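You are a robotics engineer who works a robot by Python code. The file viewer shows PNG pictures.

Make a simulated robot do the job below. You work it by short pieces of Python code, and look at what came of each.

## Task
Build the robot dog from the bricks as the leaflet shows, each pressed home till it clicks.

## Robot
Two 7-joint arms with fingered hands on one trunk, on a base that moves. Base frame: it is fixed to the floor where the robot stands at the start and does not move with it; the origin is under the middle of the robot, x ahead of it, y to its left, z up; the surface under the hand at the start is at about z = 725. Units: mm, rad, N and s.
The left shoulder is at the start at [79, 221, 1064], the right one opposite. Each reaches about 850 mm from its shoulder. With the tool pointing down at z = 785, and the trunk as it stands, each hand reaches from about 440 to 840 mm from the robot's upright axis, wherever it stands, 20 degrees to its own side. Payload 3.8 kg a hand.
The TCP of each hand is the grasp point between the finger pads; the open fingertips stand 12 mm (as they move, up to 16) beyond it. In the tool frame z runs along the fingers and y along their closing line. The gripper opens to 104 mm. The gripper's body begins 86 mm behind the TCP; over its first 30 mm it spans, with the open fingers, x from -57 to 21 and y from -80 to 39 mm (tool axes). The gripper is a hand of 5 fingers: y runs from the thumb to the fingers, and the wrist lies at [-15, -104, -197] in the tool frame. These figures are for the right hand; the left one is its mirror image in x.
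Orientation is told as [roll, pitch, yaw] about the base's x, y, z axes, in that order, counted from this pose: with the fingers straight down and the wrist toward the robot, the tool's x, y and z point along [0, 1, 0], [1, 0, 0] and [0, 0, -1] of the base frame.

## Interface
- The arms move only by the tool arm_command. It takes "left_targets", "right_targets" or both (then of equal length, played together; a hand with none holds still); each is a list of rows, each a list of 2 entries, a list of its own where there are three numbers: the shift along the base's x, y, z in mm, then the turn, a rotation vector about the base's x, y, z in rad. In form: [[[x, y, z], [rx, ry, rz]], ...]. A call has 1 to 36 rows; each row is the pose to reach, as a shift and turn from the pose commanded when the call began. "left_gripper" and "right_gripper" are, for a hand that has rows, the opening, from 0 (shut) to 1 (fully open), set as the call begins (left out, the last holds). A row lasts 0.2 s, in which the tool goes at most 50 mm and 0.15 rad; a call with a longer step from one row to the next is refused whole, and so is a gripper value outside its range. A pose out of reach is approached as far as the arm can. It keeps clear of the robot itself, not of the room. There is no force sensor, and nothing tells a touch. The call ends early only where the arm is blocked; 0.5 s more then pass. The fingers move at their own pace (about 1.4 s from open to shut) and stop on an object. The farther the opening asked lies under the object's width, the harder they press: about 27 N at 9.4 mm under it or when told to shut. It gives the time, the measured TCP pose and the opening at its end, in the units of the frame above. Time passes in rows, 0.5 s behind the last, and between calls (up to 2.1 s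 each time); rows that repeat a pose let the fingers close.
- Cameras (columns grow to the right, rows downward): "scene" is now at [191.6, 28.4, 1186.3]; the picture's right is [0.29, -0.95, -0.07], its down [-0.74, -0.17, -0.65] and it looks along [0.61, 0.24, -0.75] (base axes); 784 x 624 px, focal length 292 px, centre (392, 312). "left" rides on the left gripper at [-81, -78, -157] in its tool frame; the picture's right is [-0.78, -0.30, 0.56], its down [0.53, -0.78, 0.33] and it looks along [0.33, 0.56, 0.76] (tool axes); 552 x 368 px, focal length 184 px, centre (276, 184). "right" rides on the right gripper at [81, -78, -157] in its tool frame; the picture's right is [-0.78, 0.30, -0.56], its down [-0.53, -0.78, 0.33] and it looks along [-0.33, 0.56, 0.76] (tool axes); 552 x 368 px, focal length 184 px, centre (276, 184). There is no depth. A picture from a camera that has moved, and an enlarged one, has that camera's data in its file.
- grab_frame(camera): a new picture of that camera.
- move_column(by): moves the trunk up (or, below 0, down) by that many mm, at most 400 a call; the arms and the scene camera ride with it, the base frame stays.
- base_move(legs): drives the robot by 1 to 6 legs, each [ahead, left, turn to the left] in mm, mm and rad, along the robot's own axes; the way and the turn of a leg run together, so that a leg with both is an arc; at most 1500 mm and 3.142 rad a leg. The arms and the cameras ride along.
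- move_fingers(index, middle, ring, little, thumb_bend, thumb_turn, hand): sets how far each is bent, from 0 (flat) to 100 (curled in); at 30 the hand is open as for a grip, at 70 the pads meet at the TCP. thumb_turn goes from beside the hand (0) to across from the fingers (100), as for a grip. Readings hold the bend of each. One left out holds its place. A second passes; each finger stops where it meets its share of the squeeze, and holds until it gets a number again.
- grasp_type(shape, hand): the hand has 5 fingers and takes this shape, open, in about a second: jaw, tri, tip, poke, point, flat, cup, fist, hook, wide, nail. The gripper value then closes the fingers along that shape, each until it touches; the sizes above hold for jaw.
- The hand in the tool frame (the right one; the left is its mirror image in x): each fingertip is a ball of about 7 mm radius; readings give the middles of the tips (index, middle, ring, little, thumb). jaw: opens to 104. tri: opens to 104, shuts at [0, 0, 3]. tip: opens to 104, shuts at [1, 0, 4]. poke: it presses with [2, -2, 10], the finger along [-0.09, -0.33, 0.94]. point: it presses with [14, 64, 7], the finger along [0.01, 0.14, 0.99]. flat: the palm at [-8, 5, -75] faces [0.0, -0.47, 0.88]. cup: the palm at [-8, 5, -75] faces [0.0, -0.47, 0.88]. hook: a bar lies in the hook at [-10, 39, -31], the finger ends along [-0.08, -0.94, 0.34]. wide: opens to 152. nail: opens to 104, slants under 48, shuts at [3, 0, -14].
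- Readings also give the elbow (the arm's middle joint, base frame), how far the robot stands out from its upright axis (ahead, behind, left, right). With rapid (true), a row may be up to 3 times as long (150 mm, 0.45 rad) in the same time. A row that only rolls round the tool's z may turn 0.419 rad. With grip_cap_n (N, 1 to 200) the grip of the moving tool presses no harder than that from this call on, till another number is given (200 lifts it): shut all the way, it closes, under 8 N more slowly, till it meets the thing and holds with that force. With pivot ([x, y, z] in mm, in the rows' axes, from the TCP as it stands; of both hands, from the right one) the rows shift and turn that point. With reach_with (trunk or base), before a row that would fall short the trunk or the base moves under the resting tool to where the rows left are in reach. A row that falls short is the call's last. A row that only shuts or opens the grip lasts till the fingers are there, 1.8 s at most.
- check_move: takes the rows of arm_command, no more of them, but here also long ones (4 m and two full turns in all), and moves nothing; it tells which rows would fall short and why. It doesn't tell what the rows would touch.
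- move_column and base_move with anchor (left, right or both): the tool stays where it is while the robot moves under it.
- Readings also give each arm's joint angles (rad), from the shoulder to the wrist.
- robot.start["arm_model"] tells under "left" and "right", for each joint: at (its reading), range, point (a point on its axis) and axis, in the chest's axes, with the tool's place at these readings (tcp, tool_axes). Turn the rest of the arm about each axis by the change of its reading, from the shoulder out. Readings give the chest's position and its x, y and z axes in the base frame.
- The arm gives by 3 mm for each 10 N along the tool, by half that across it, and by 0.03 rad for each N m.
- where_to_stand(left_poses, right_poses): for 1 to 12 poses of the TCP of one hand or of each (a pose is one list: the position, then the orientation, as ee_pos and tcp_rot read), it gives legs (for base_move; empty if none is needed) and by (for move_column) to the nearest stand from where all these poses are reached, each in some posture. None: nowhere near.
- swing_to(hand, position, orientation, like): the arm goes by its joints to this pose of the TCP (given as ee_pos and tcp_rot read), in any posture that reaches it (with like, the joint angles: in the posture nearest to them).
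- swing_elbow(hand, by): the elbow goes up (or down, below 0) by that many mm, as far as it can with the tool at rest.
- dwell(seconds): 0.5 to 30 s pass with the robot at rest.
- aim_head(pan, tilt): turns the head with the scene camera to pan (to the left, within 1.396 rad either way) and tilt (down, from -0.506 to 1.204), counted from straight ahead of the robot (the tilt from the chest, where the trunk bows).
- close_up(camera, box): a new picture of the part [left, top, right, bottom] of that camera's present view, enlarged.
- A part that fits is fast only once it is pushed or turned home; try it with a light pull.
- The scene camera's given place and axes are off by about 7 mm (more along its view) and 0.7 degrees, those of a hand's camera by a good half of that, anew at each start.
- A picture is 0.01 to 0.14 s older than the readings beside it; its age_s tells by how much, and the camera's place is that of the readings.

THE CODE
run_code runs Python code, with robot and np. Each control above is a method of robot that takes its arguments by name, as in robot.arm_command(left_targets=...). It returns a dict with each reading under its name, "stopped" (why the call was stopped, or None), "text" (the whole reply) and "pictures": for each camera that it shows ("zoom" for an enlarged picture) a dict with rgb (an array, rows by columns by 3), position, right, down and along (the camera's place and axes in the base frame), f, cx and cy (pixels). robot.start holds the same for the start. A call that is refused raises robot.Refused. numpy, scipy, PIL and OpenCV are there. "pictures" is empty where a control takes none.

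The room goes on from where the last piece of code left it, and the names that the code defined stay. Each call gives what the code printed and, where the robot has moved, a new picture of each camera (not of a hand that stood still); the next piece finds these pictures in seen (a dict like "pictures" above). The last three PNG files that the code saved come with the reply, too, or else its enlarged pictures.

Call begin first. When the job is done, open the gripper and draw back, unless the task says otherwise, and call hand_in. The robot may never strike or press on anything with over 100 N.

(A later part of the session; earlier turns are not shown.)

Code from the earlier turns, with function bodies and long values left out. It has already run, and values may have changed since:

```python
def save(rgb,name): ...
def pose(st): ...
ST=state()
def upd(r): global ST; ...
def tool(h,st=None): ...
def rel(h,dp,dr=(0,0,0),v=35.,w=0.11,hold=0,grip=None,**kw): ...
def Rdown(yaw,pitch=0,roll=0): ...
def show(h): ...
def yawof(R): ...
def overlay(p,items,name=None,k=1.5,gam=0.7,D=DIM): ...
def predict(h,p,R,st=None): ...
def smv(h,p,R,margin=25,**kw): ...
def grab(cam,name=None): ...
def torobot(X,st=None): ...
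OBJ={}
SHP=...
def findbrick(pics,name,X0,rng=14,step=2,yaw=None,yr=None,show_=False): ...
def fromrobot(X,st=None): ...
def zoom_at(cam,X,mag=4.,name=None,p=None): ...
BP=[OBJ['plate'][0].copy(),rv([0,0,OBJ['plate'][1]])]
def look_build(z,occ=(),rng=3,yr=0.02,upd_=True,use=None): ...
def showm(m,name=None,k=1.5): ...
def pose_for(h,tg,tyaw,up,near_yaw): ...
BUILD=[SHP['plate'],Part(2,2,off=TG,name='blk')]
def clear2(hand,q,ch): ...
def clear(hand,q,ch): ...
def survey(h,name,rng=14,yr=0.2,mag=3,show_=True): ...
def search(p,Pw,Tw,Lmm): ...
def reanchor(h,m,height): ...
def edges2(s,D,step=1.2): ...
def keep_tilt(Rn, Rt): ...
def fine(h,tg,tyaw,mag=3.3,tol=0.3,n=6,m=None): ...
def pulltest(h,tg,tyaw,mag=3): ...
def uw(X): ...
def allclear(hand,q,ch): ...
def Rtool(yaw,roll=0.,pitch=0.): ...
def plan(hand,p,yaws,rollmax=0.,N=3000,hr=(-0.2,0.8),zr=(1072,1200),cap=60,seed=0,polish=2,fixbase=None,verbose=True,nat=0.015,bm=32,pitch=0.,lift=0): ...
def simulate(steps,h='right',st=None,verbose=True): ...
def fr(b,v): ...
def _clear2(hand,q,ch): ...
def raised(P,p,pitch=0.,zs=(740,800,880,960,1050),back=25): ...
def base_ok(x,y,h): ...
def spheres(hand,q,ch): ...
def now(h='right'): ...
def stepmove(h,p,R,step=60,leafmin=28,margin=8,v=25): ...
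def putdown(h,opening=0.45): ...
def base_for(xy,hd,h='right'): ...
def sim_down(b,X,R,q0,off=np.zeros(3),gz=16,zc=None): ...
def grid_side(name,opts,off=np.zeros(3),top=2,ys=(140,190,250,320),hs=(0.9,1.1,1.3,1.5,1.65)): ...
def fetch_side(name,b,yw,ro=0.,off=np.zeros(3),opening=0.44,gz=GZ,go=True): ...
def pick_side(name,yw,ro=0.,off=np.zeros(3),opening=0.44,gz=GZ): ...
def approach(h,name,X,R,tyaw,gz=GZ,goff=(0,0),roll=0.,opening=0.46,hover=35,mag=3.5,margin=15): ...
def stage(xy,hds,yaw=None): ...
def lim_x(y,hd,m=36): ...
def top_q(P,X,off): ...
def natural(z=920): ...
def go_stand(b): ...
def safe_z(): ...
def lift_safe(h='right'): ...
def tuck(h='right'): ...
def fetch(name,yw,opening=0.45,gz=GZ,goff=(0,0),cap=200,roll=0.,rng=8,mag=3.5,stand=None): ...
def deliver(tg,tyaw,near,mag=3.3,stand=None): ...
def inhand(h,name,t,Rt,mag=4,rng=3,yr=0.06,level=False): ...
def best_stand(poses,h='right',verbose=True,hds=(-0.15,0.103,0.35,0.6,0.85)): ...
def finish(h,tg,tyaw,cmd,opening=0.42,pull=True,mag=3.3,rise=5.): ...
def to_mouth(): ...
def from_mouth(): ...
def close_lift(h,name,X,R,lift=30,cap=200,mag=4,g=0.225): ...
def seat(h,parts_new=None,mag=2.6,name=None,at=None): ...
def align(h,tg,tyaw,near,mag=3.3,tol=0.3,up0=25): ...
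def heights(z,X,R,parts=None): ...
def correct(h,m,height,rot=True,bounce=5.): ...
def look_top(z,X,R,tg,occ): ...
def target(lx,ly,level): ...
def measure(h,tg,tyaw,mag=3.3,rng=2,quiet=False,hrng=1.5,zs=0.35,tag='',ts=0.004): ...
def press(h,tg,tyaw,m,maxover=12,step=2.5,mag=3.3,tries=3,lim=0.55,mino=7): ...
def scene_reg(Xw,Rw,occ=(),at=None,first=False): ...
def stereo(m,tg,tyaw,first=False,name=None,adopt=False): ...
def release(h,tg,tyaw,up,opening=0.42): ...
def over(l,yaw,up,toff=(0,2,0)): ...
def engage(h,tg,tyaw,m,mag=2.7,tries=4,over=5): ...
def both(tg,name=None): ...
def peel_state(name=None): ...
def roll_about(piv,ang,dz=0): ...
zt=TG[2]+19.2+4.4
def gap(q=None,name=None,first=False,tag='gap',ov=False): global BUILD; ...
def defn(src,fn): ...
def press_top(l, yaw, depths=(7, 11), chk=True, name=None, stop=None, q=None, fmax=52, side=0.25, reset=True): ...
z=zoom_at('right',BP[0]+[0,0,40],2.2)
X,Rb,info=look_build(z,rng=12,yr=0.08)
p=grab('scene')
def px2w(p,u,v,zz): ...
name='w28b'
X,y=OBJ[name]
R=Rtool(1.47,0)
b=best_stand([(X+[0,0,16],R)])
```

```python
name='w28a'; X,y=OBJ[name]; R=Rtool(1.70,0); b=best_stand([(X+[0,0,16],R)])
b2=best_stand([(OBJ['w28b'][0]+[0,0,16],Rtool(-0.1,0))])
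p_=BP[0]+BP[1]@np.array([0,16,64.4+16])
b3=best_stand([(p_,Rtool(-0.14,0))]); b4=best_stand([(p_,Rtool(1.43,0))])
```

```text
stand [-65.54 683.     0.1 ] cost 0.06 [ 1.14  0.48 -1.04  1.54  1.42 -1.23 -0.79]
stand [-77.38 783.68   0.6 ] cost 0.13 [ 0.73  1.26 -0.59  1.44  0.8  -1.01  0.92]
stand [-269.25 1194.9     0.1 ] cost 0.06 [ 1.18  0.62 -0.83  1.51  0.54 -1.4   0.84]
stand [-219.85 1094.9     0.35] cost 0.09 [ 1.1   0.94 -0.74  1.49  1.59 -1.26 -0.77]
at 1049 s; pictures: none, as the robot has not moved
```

```python
defn('''
def dealias(pics,name,X,R):
    q=[SHP[name]]; out=[]
    for k in (-1,0,1):
        X1,R1=coarse(pics,q,X+R@[16*k,0,0],R,rng=2,step=1,yr=0.02,ys=0.02); X1,R1,i=refine(pics,q,X1,R1,'xyw'); out.append((i['inl'],k,X1,R1))
    print(' alias',[(o[1],o[0]) for o in out]); b=max(out,key=lambda o:o[0]); OBJ[name]=(b[2],yawof(b[3])); return b[2],b[3]
def goto_obj(name,yw,up=100,stand=None,roll=0.,rng=14,mag=2.4):
    X,y=OBJ[name]; R=Rtool(yw,roll); b=stand or best_stand([(X+[0,0,16],R)])
    lift_safe()
    if np.abs(np.array(b)-pose(ST)).max()>1e-6: tuck(); go_stand(b)
    smv('right',[X[0],X[1],max(safe_z(),800)],R); smv('right',X+[0,0,up],R)
    z=zoom_at('right',X+[0,0,10],mag); X,Rb,info=findbrick([z],name,X,rng=rng,yaw=y,yr=0.2 if SHP[name].kind!='round' else 0); OBJ[name]=(X,yawof(Rb)); print('survey',X,round(yawof(Rb),3),info)
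    if SHP[name].nx>2: X,Rb=dealias([z],name,X,Rb)
    overlay(z,[([SHP[name]],X,Rb)],'b.png',k=1.6,gam=0.7); show('right')
    return X,Rb
''','go1')
X,Rb=goto_obj('w28a',1.70,stand=b)
```

```text
base [-66.1 677.8   0.1] {'base': (28, ''), 'rleaf': (54, 'palm'), 'rbuild': (79, 'fing'), 'rtable': (89, 'elbow')}
survey [443.07 732.03 724.  ] 0.126 {'n': 970, 'inl': 0.73, 'rms': 0.11}
 alias [(-1, 0.65), (0, 0.73), (1, 0.71)]
right [446.4, 733.3, 824.4] [0.001, -0.007, 1.702] w 45.5 q [1.105, 0.377, -0.757, 1.621, 1.321, -1.515, -0.702] elb [267.2, 400.9, 900.4]
at 1057 s; pictures: scene, right, left, b.png
```

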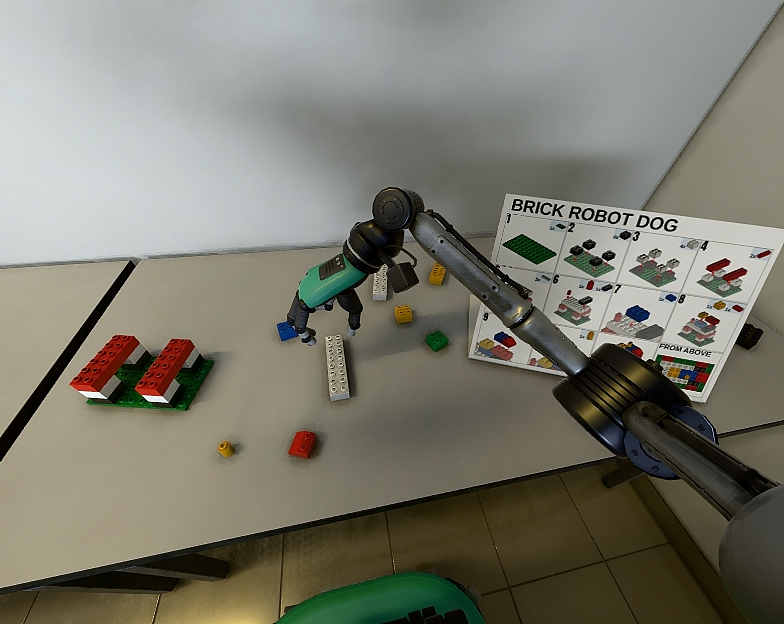

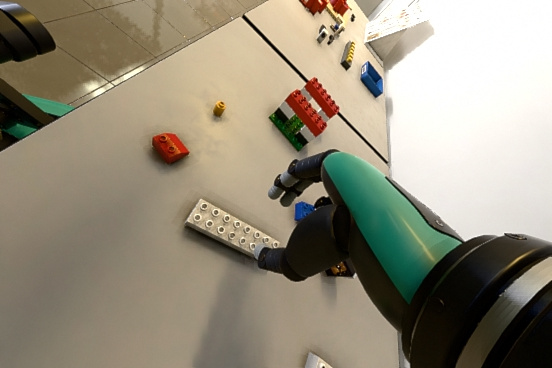

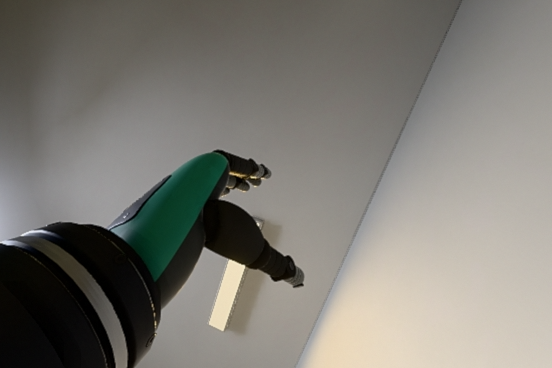

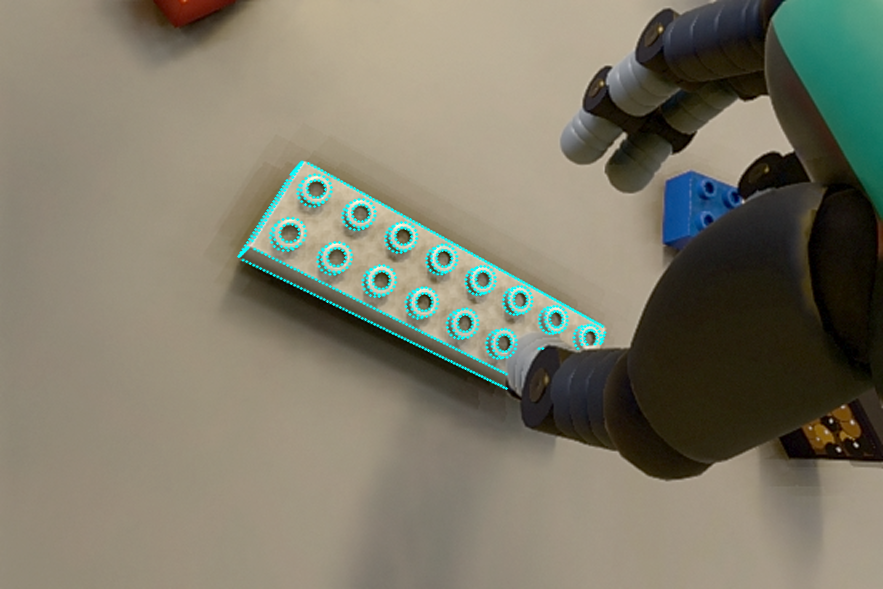

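```python
X,Rb=approach('right','w28a',X,Rb,1.70,opening=0.45,mag=2.4)
close_lift('right','w28a',X,Rb,mag=2.2,g=0.21)
```

```text
approach [443.38 733.44 723.86] 0.127 {'n': 732, 'inl': 0.74, 'rms': 0.11} [ 0.6   0.25 -1.3 ] [-0. -0. -0.]
 in hand [ 0.37  1.13 16.46] tilt/yaw world [  0.  -1. 126.] {'n': 709, 'inl': 0.72, 'rms': 0.1} w 27.0
 in hand [-0.03  1.02 16.48] tilt/yaw world [ -2.  -2. 132.] {'n': 710, 'inl': 0.72, 'rms': 0.12} w 27.3
[8.4, 20.8, 3.7] [-8.9, 21.4, 3.1] [-1.1, -20.0, 2.9]
at 1064 s; pictures: scene, right, a.png
```

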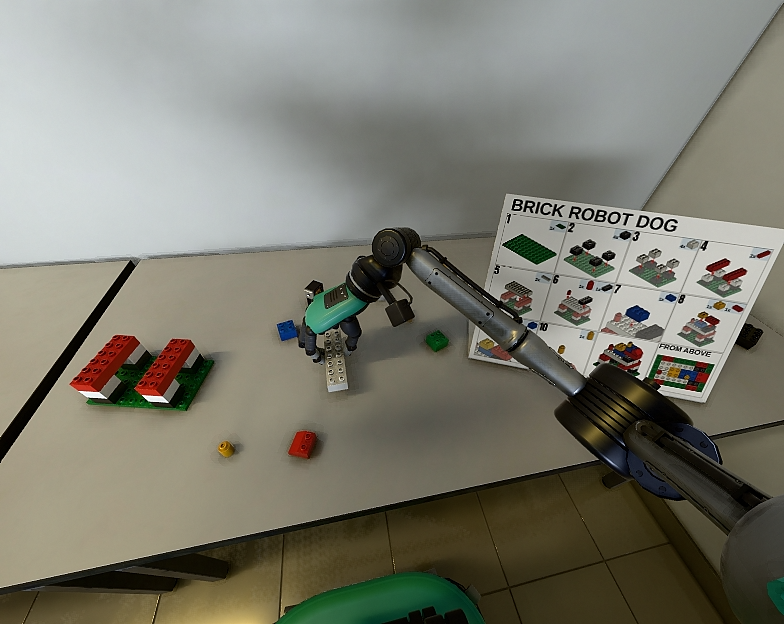

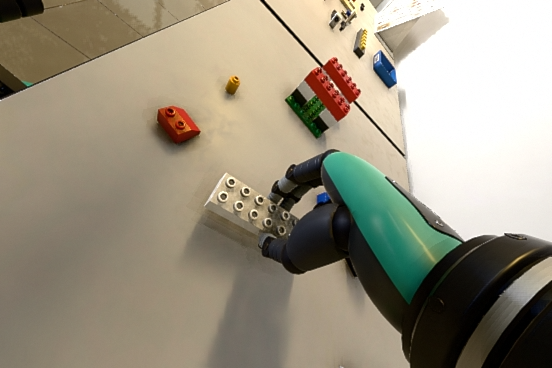

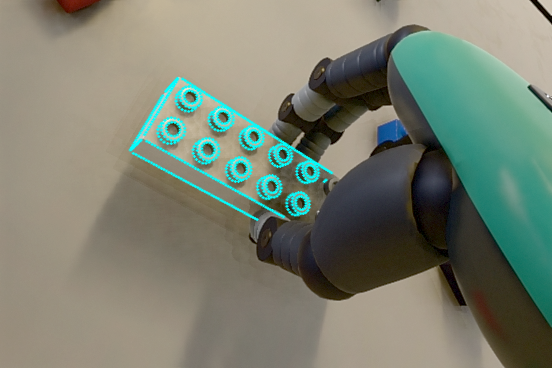

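```python
lift_safe()
smv('right',fromrobot([520,80,safe_z()+10]),Rdown(0.6))
z=robot.close_up(camera='scene',box=[465,255,625,383])['pictures']['zoom']; save(z['rgb'],'a.png')
z=robot.close_up(camera='scene',box=[600,275,770,411])['pictures']['zoom']; save(z['rgb'],'b.png')
```

```text
at 1068 s; pictures: scene, right, a.png, b.png
```

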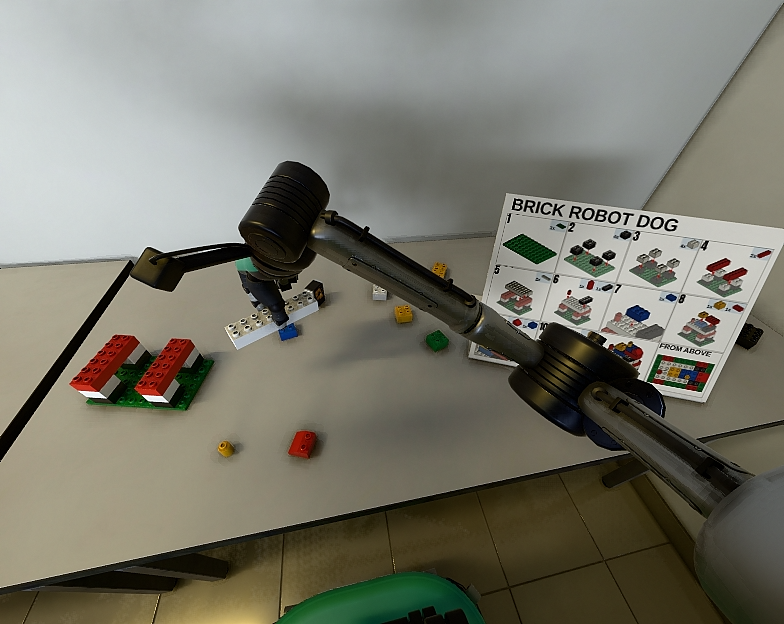

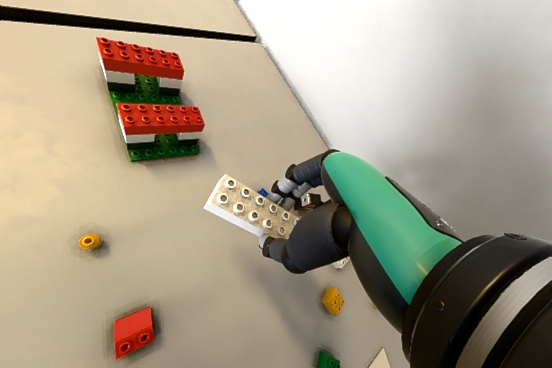

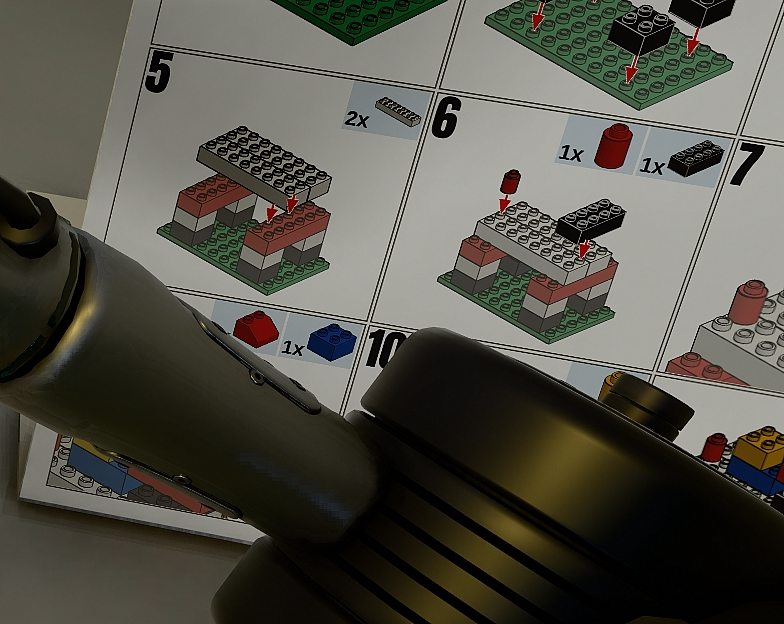

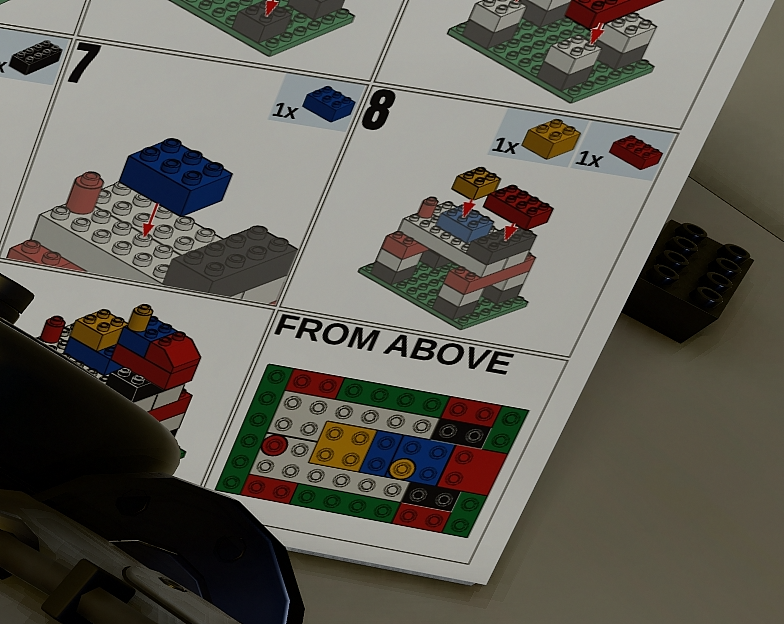

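```python
TG=target(0,16,4); TY=0.; ZOFF=18
tuck(); go_stand(b3)
def look_at(X):
    d=torobot(X) if False else None
print(ST.keys())
p=grab('scene'); hd=pose(ST)[2]; d=BP[0]+[0,0,50]-np.array(p['position']); pan=np.arctan2(d[1],d[0])-hd; tilt=np.arctan2(-d[2],np.hypot(d[0],d[1])); print(pan,tilt,p['along'])
p_,Rg=pose_for('right',TG,TY,50,-0.14); smv('right',[p_[0],p_[1],max(p_[2],safe_z())],Rg)
z=zoom_at('right',BP[0]+[0,0,30],2); X,R,it=look_build(z,rng=14,yr=0.06); print(X,yawof(R),it); overlay(z,[(BUILD,X,R)],'a.png',k=1.6,gam=0.7); show('right')
```

```text
base [-268.4 1191.5    0.1] {'rleaf': (46, 'palm'), 'rbuild': (70, 'fing'), 'base': (96, ''), 'rtable': (106, 'fing')}
dict_keys(['stopped', 'text', 'clock', 'left_ee_pos', 'left_tcp_rot', 'left_width', 'left_shape', 'left_bend', 'left_fingertips', 'left_joint angles', 'left_elbow', 'right_ee_pos', 'right_tcp_rot', 'right_width', 'right_shape', 'right_bend', 'right_fingertips', 'right_joint angles', 'right_elbow', 'trunk travel left (down, up)', 'robot x, y, heading', 'stands out', 'chest position', 'chest axes', 'head pan, tilt', 'pictures'])
-0.39001358180730195 0.672042967928986 [ 0.7  -0.1  -0.71]
[ 433.32 1042.02  722.82] 1.4325147219692562 {'n': 3946, 'inl': 0.31, 'rms': 0.15}
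right [418.5, 1044.6, 863.6] [0.006, 0.006, -0.143] w 27.2 q [1.196, 0.562, -0.682, 1.546, 0.52, -1.555, 0.752] elb [64.5, 858.0, 937.4]
at 1079 s; pictures: scene, right, left, a.png
```

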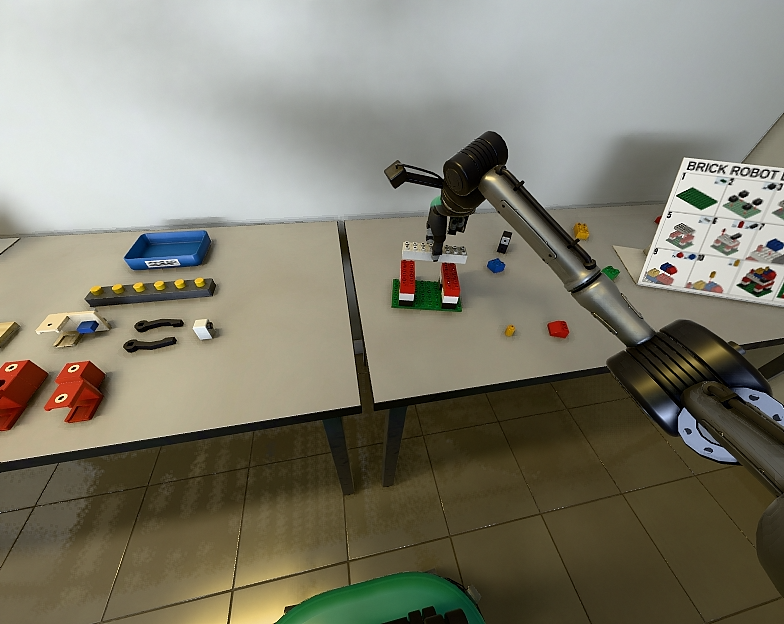

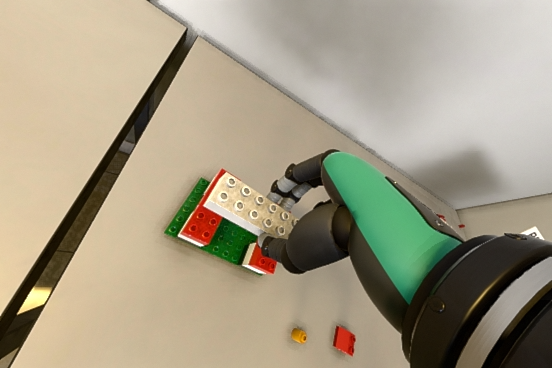

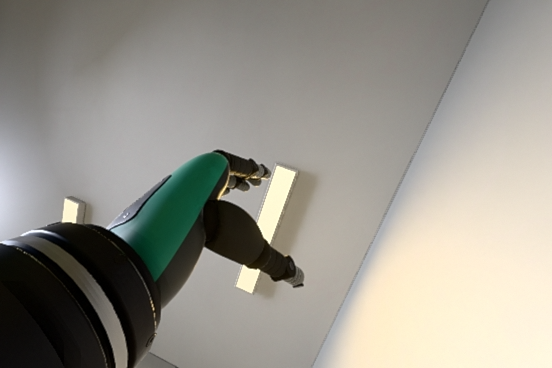

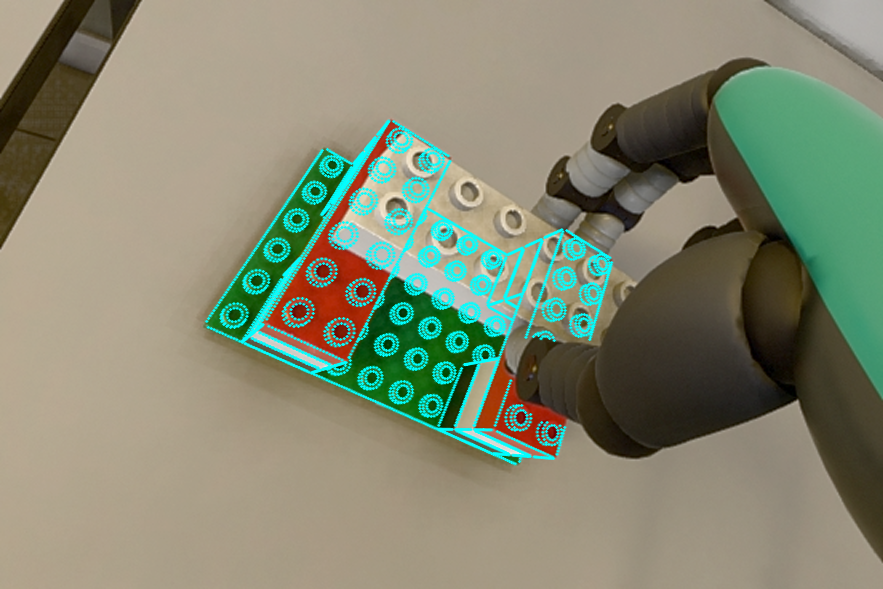

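```python
m=align('right',TG,TY,-0.14,mag=2.3)
e=stereo(m,TG,TY,first=True,name='a.png'); showm(m,'b.png',2)
```

```text
hover [-1.9   1.1  24.54] mrad [ -4.  -2. -11.] all [-1.9  0.9 24.2] inl 0.64 0.54 (0.57, 771) hand [ 0.1  0.9 16.5] yaw 1.433
11 [-0.82 -0.41 10.96] mrad [-4.  1.  2.] all [-0.9 -0.7 10.6] inl 0.65 0.57 (0.64, 779) hand [ 0.1  0.9 16.5] yaw 1.432
fine [-0.52  0.54  5.56] mrad [-3.  2. 10.] all [-0.6  0.3  5.3] inl 0.65 0.57 (0.64, 767) hand [-0.5  1.1 16.6] yaw 1.433
fine [-0.17 -0.08  6.59] mrad [ 5.  2. -0.] all [-0.2 -0.3  6.2] inl 0.63 0.59 (0.68, 745) hand [-0.5  1.  16.5] yaw 1.434
   stereo [ 0.29 -0.08  6.  ] mrad [ 14. -16.   8.] build inl 0.72 brick 0.65 0.49 hand [-0.01  1.03 17.13]
at 1084 s; pictures: scene, right, a.png, b.png
```

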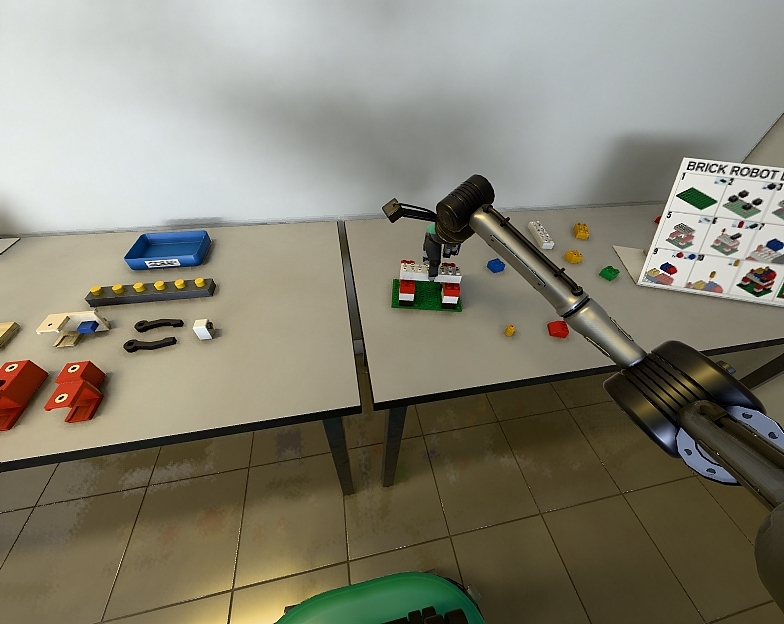

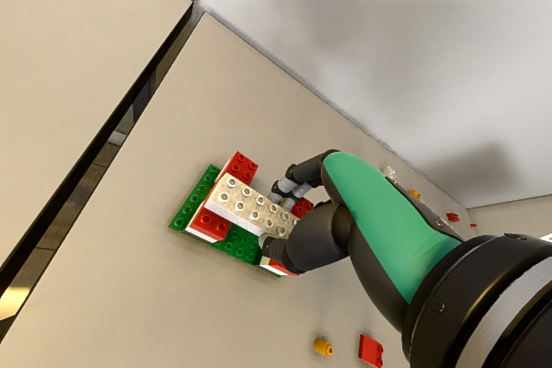

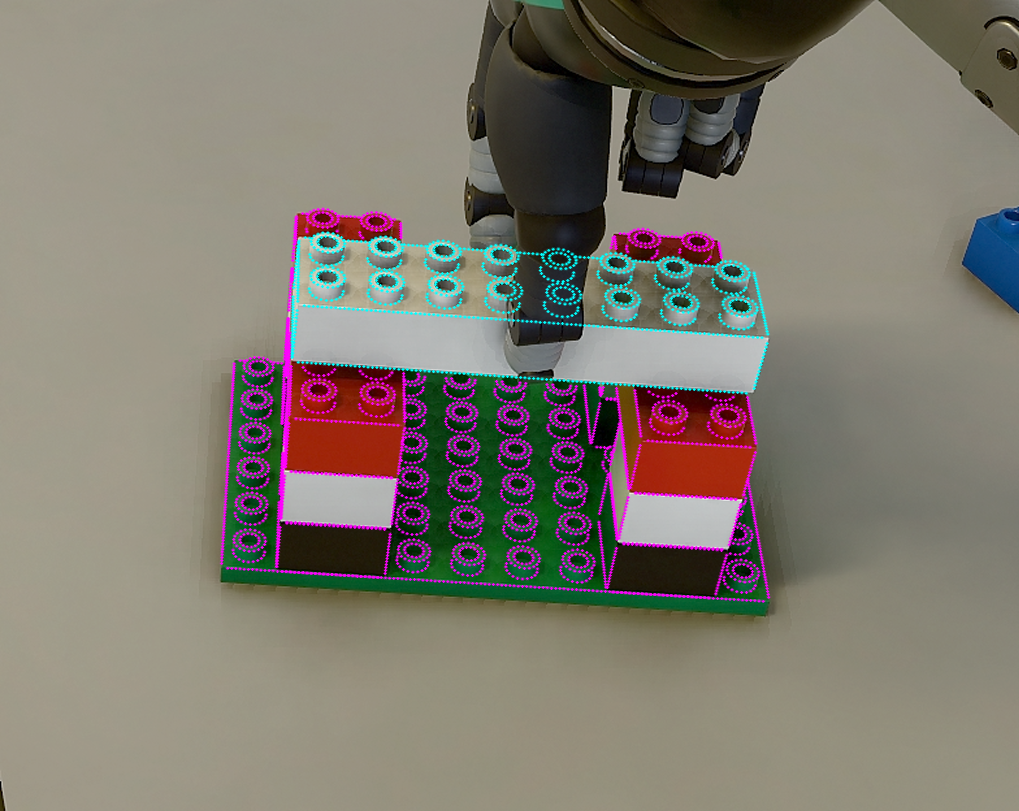

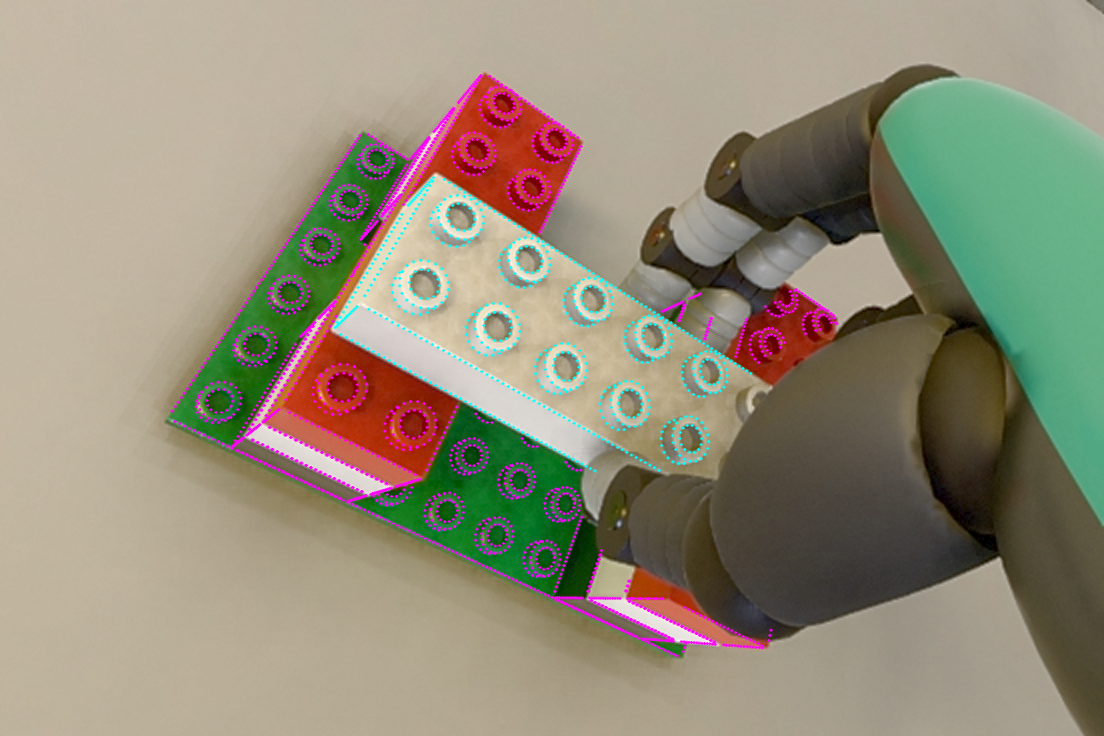

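```python
defn('''
def fine2(tg,tyaw,mag,n=5,tol=0.3,m=None,name=None):
    for k in range(n):
        if m is None or k>0: m=measure('right',tg,tyaw,mag,quiet=True)
        stereo(m,tg,tyaw,adopt=True,name=name); L=8*max(m['q'][0].nx,m['q'][0].ny)-8
        if np.linalg.norm(m['e'][:2])<tol and abs(m['er'][2])*L<0.25 and np.abs(m['er'][:2]).max()*L<0.55 and m['e'][2]<7: break
        if k<n-1: correct('right',m,6.0,rot=np.abs(m['er']).max()*L>0.2)
    return m
''','f2')
m=fine2(TG,TY,2.3,m=m)
```

```text
stereo [ 0.31 -0.07  6.02] mrad [ 14. -16.   8.] build inl 0.72 brick 0.65 0.49 hand [ 0.01  1.02 17.11]
   stereo [0.06 0.   5.55] mrad [-3.  8.  2.] build inl 0.72 brick 0.65 0.5 hand [ 0.01  0.85 16.68]
at 1086 s; pictures: scene, 2182_zoom.png, 2185_zoom.png, 2187_zoom.png
```

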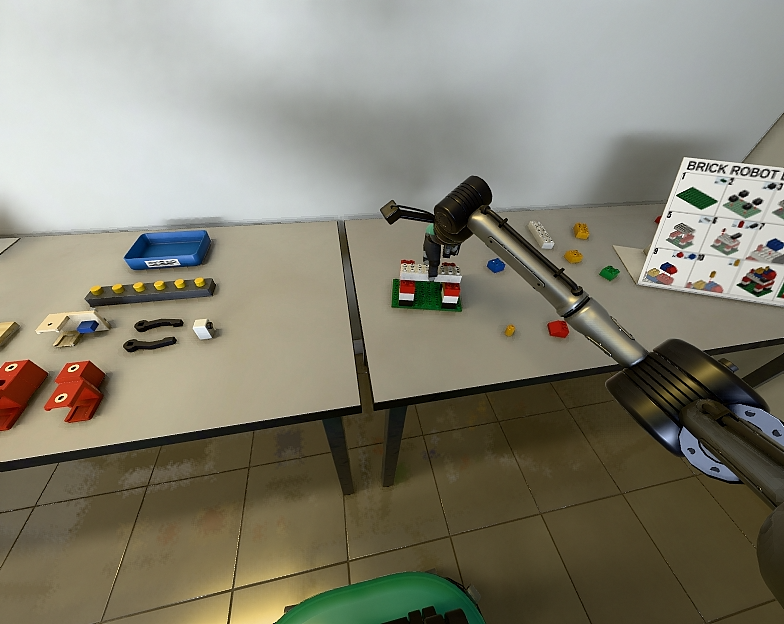

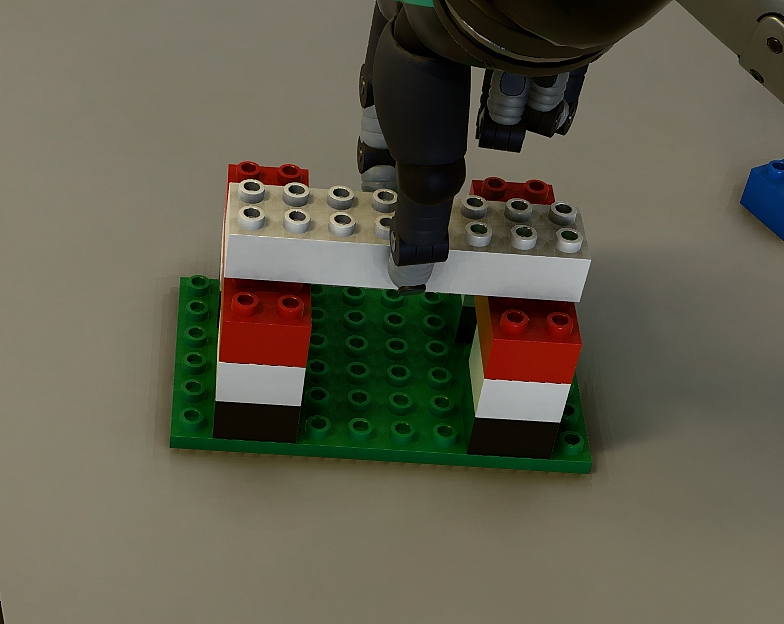

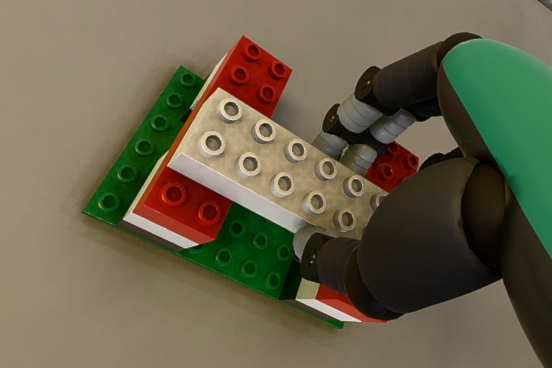

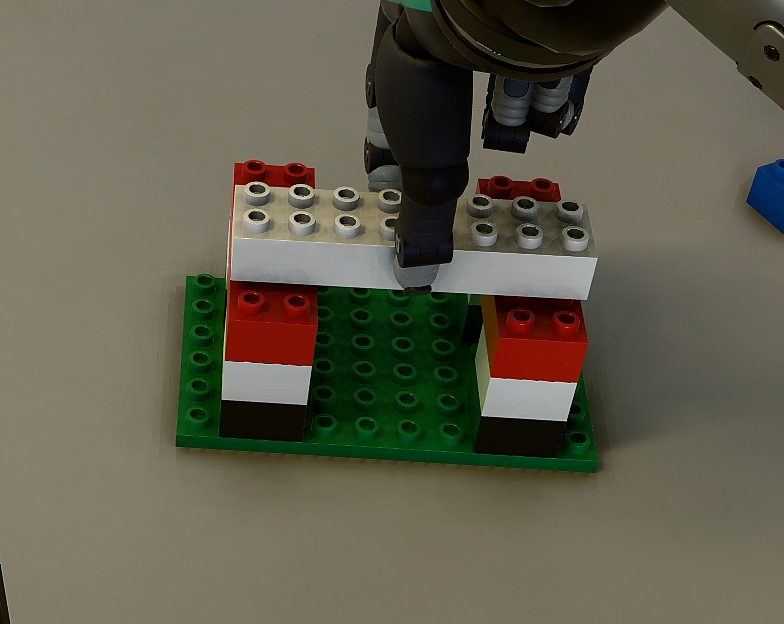

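```python
defn('''
def down(m,tg,tyaw,mag,levels=(1.5,-3),name=None):
    cmd=m['e'][2]
    for lv in levels:
        rel('right',[0,0,lv-cmd],v=2.5,hold=1); cmd=lv
        m=measure('right',tg,tyaw,mag,quiet=True); print('cmd',cmd,end=''); stereo(m,tg,tyaw,adopt=True,name=name)
    return m,cmd
''','dn')
m,cmd=down(m,TG,TY,2.3,name='a.png')
```

```text
cmd 1.5   stereo [-0.02 -0.15  3.52] mrad [-5. -1. -0.] build inl 0.71 brick 0.66 0.48 hand [ 0.05  0.82 16.58]
cmd -3   stereo [-0.01 -0.13  3.15] mrad [-10.  -4.   1.] build inl 0.72 brick 0.64 0.48 hand [ 0.18  0.56 16.04]
at 1087 s; pictures: scene, right, a.png
```

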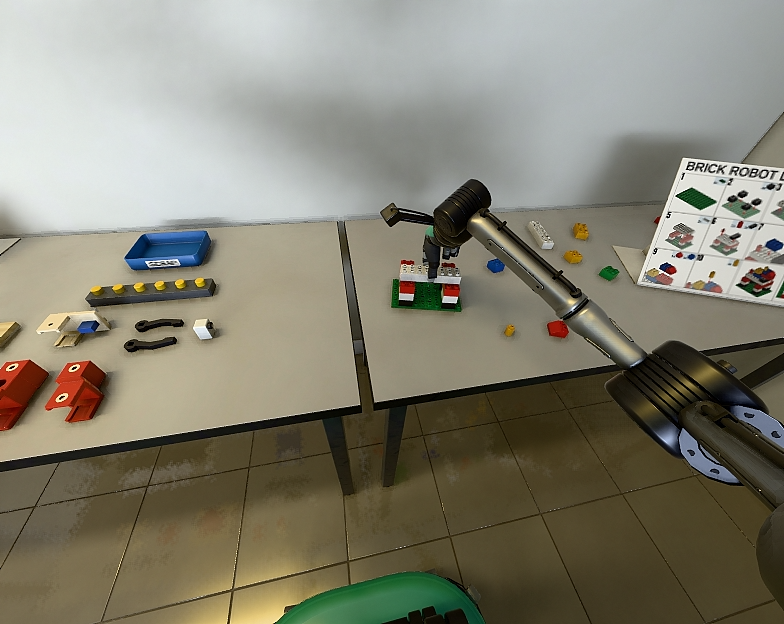

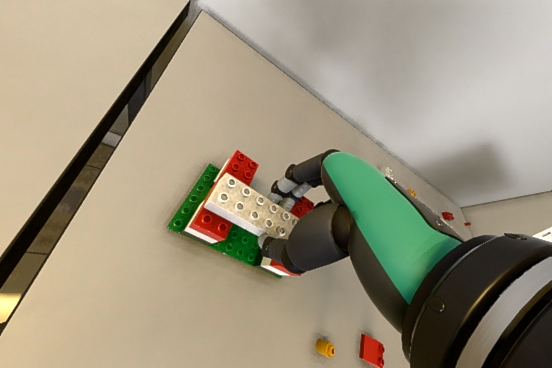

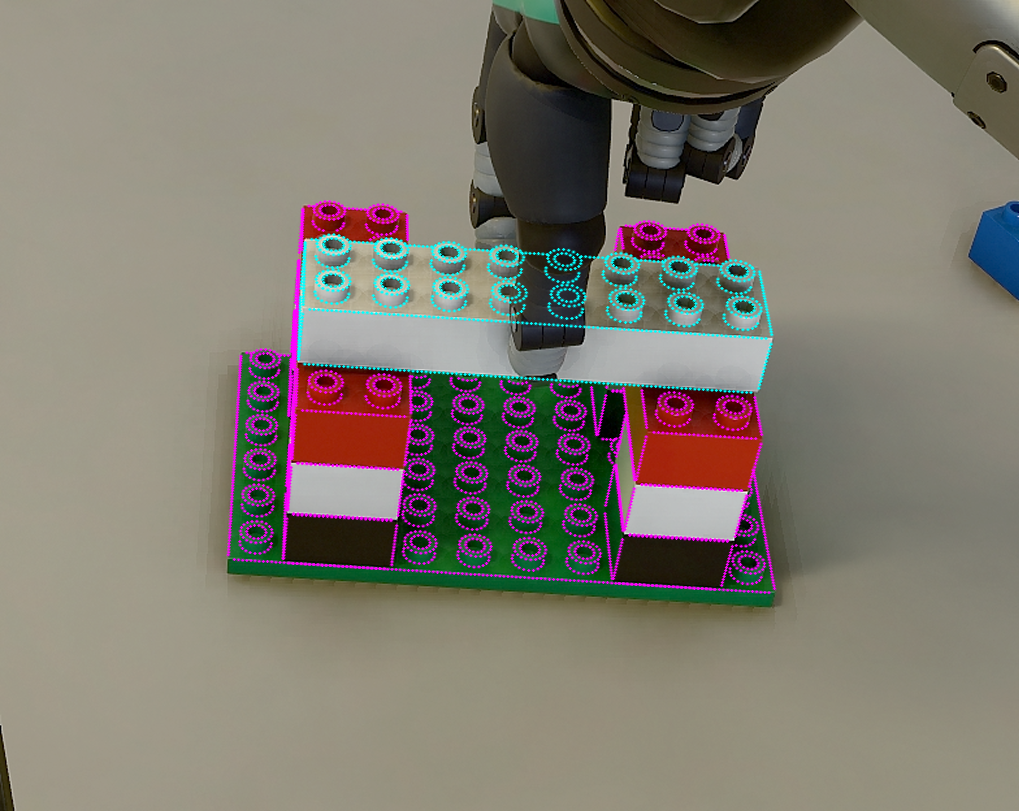

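```python
release('right',TG,TY,5.5); hh=gap()
rel('right',[0,0,0],grip=0.07)
zt=TG[2]+19.2+4.4
p,R=over([40,16,zt],1.43,30); print(predict('right',p,R))
smv('right',tool('right')[0]+[0,0,10],Rdown(1.43))
press_top([40,16,zt+2],1.43,depths=(8,12,14),stop=[0],side=0.1)
press_top([-40,16,zt+2],1.43,depths=(8,12,14),stop=[1],side=0.1,name='a.png')
```

```text
gap w28a ends +x -x +y -y [3.3, 2.8, 3.1, 3.0] inl 0.66 build 0.71
(array([ 1.46,  0.39, -0.68,  0.8 ,  1.38, -1.54, -1.11]), np.float64(0.00011846507651009333), {'leaf': (494, 'wrist'), 'back': (348, 'palm'), 'side': (1099, 'elbow'), 'table': (159, 'elbow'), 'build': (88, 'hand')})
mv err [-3.51  0.23  0.4 ] [0. 0. 0.] []
 press [40 16] over 8 ~28 N tool y 0.0 tips [9.5, 4.2] [10.8, 4.0] gap w28a ends +x -x +y -y [2.9, 2.9, 2.8, 3.0] inl 0.6 build 0.69
 press [40 16] over 12 ~31 N tool y 1.4 tips [9.4, 4.1] [9.8, 3.8] gap w28a ends +x -x +y -y [0.5, 3.2, 1.8, 1.8] inl 0.61 build 0.7
 press [40 16] over 14 ~39 N tool y 0.2 tips [10.5, 3.9] [10.8, 3.9] gap w28a ends +x -x +y -y [0.5, 3.2, 1.8, 1.8] inl 0.6 build 0.71
   slid [ 0.5  1.1 -2.7] 0.41
 press [-40  16] over 8 ~19 N tool y -1.6 tips [10.3, 4.3] [10.9, 2.9] gap w28a ends +x -x +y -y [0.4, 0.4, 0.2, 0.6] inl 0.61 build 0.7
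 press [-40  16] over 12 ~34 N tool y -1.7 tips [10.3, 4.3] [10.8, 4.5] gap w28a ends +x -x +y -y [0.3, -0.0, 0.1, 0.2] inl 0.62 build 0.7
   slid [ 0.6  1.3 -0.3] 0.57
at 1118 s; pictures: scene, right, a.png
```

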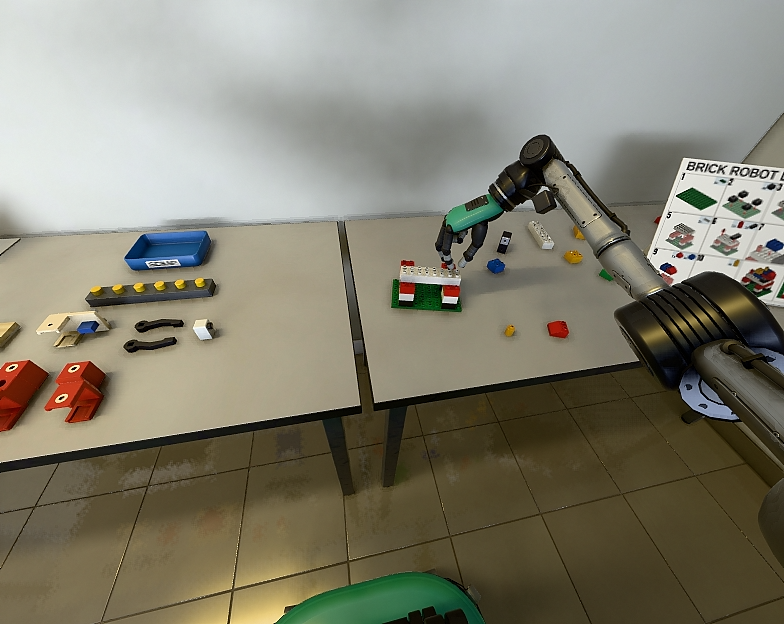

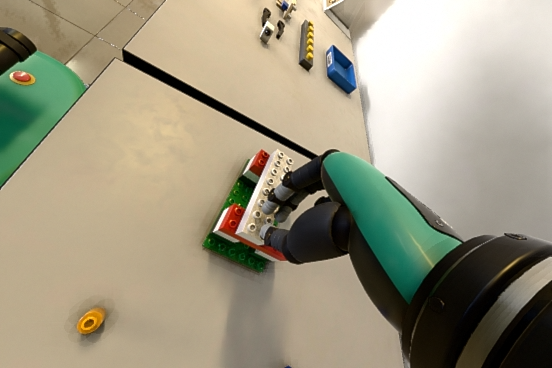

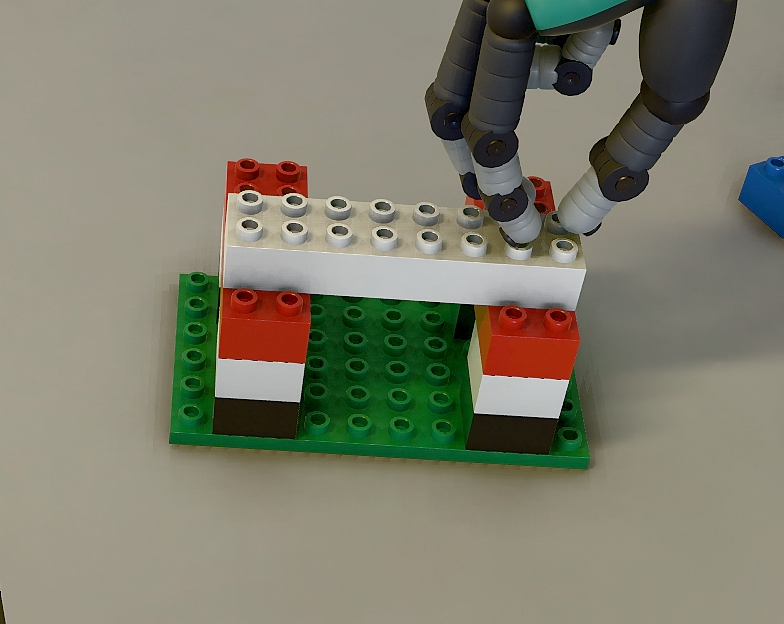

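```python
press_top([40,16,zt],1.43,depths=(12,),side=0.1)
rel('right',[0,0,45],v=20,hold=1); hh=gap(name='a.png')
```

```text
press [40 16] over 12 ~42 N tool y 2.8 tips [9.0, 3.6] [11.3, 4.0] gap w28a ends +x -x +y -y [0.1, -0.4, -0.1, -0.2] inl 0.6 build 0.7
   slid [-0.1 -1.3 -1.4] 0.56
gap w28a ends +x -x +y -y [-0.0, -0.1, -0.1, 0.0] inl 0.68 build 0.72
at 1129 s; pictures: scene, right, a.png
```

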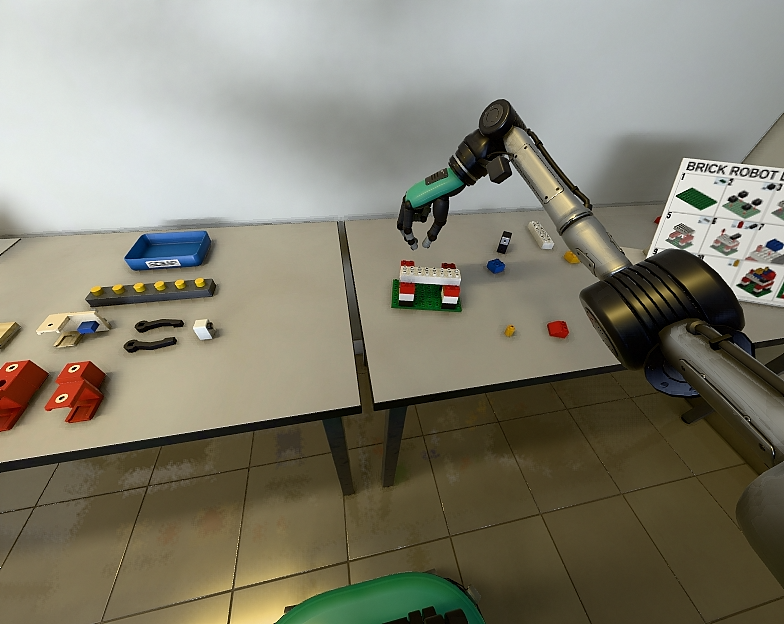

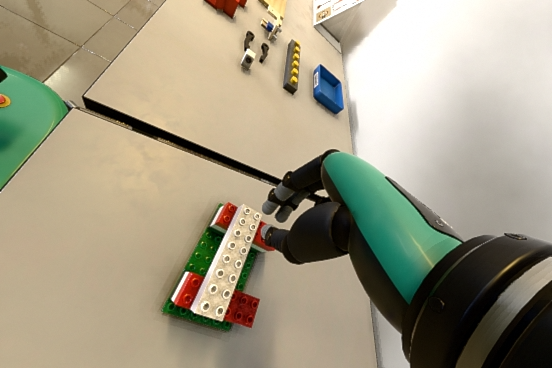

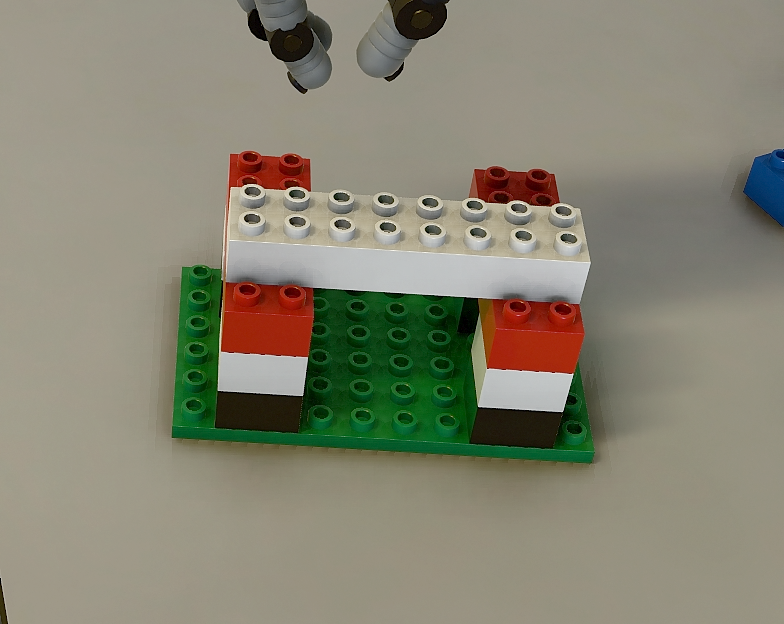

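```python
lift_safe(); tuck(); go_stand(b2)
X,y=OBJ['w28b']; smv('right',[X[0],X[1],safe_z()],Rdown(-0.1))
upd(robot.grasp_type(shape='wide',hand='right')); print(ST['right_width'],ST['right_fingertips'],ST['right_bend'])
for g in (0.95,0.9,0.85,0.8,0.75,1.0):
    rel('right',[0,0,0],grip=g); print(g,ST['right_width'],ST['right_fingertips'])
show('right')
```

```text
base [-76.3  787.1    0.61] {'base': (42, ''), 'rbuild': (57, 'fing'), 'rtable': (108, 'elbow'), 'rleaf': (150, 'elbow')}
147.0 [[5.9, 78.9, -11.7], [-11.1, 77.4, -10.8], [-25.9, 73.5, -10.1], [-46.1, 69.8, -29.7], [0.7, -81.5, -12.9]] [17.0, 19.0, 21.0, 13.0, 0.0, 100.0]
0.95 144.4 [[5.3, 80.0, -11.2], [-11.1, 79.0, -9.8], [-28.3, 80.2, -13.8], [-45.5, 74.3, -33.7], [-0.2, -78.8, -11.2]]
0.9 140.8 [[6.0, 75.2, -7.5], [-11.0, 74.8, -7.0], [-27.5, 76.1, -10.4], [-43.8, 72.5, -30.1], [-0.1, -74.8, -8.5]]
0.85 129.0 [[6.3, 70.8, -4.5], [-11.3, 70.9, -3.3], [-27.6, 71.8, -8.6], [-42.9, 69.2, -28.0], [0.7, -71.8, -5.4]]
0.8 119.7 [[5.1, 68.0, -1.7], [-11.0, 68.6, -1.3], [-28.3, 68.4, -5.3], [-43.2, 66.1, -25.2], [-0.3, -67.7, -3.5]]
0.75 114.6 [[5.1, 63.4, -0.3], [-11.0, 64.5, 1.0], [-27.8, 64.8, -3.1], [-42.9, 61.6, -22.1], [-0.1, -63.2, -1.4]]
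1.0 151.4 [[6.7, 83.9, -13.5], [-11.3, 82.8, -13.0], [-27.6, 83.4, -16.3], [-45.3, 76.1, -36.0], [0.4, -84.5, -14.1]]
right [707.0, 633.9, 882.0] [-0.001, 0.003, -0.095] w 151.4 q [0.792, 1.26, -0.264, 1.52, 0.857, -1.363, 0.716] elb [330.6, 466.8, 997.6]
at 1148 s; pictures: scene, right, left
```

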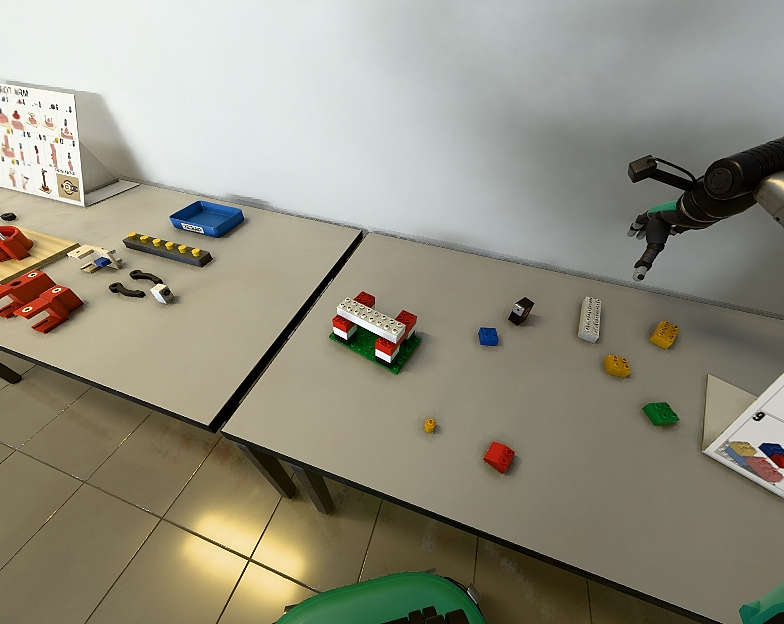

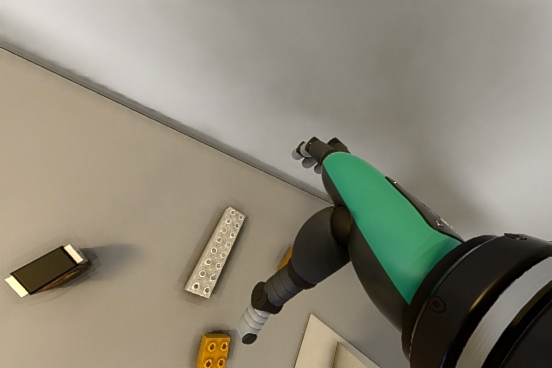

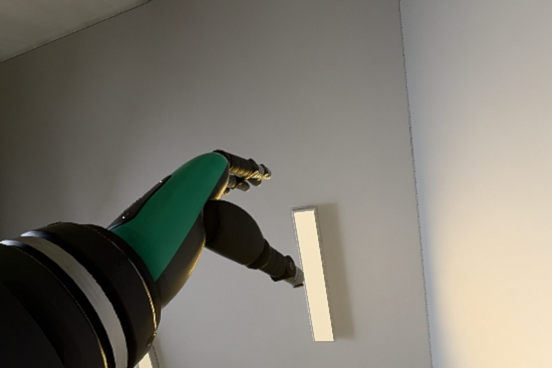

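```python
name='w28b'; X,y=OBJ[name]; smv('right',X+[0,0,80],Rdown(-0.1))
z=zoom_at('right',X+[0,0,10],2.2); X,Rb,info=findbrick([z],name,X,rng=20,yaw=y,yr=0.2); print(X,yawof(Rb),info); X,Rb=dealias([z],name,X,Rb)
overlay(z,[([SHP[name]],X,Rb)],'b.png',k=1.6,gam=0.7)
```

```text
[689.36 636.67 724.  ] -0.10033990948176935 {'n': 1110, 'inl': 0.66, 'rms': 0.12}
 alias [(-1, 0.62), (0, 0.66), (1, 0.53)]
at 1150 s; pictures: scene, right, b.png
```

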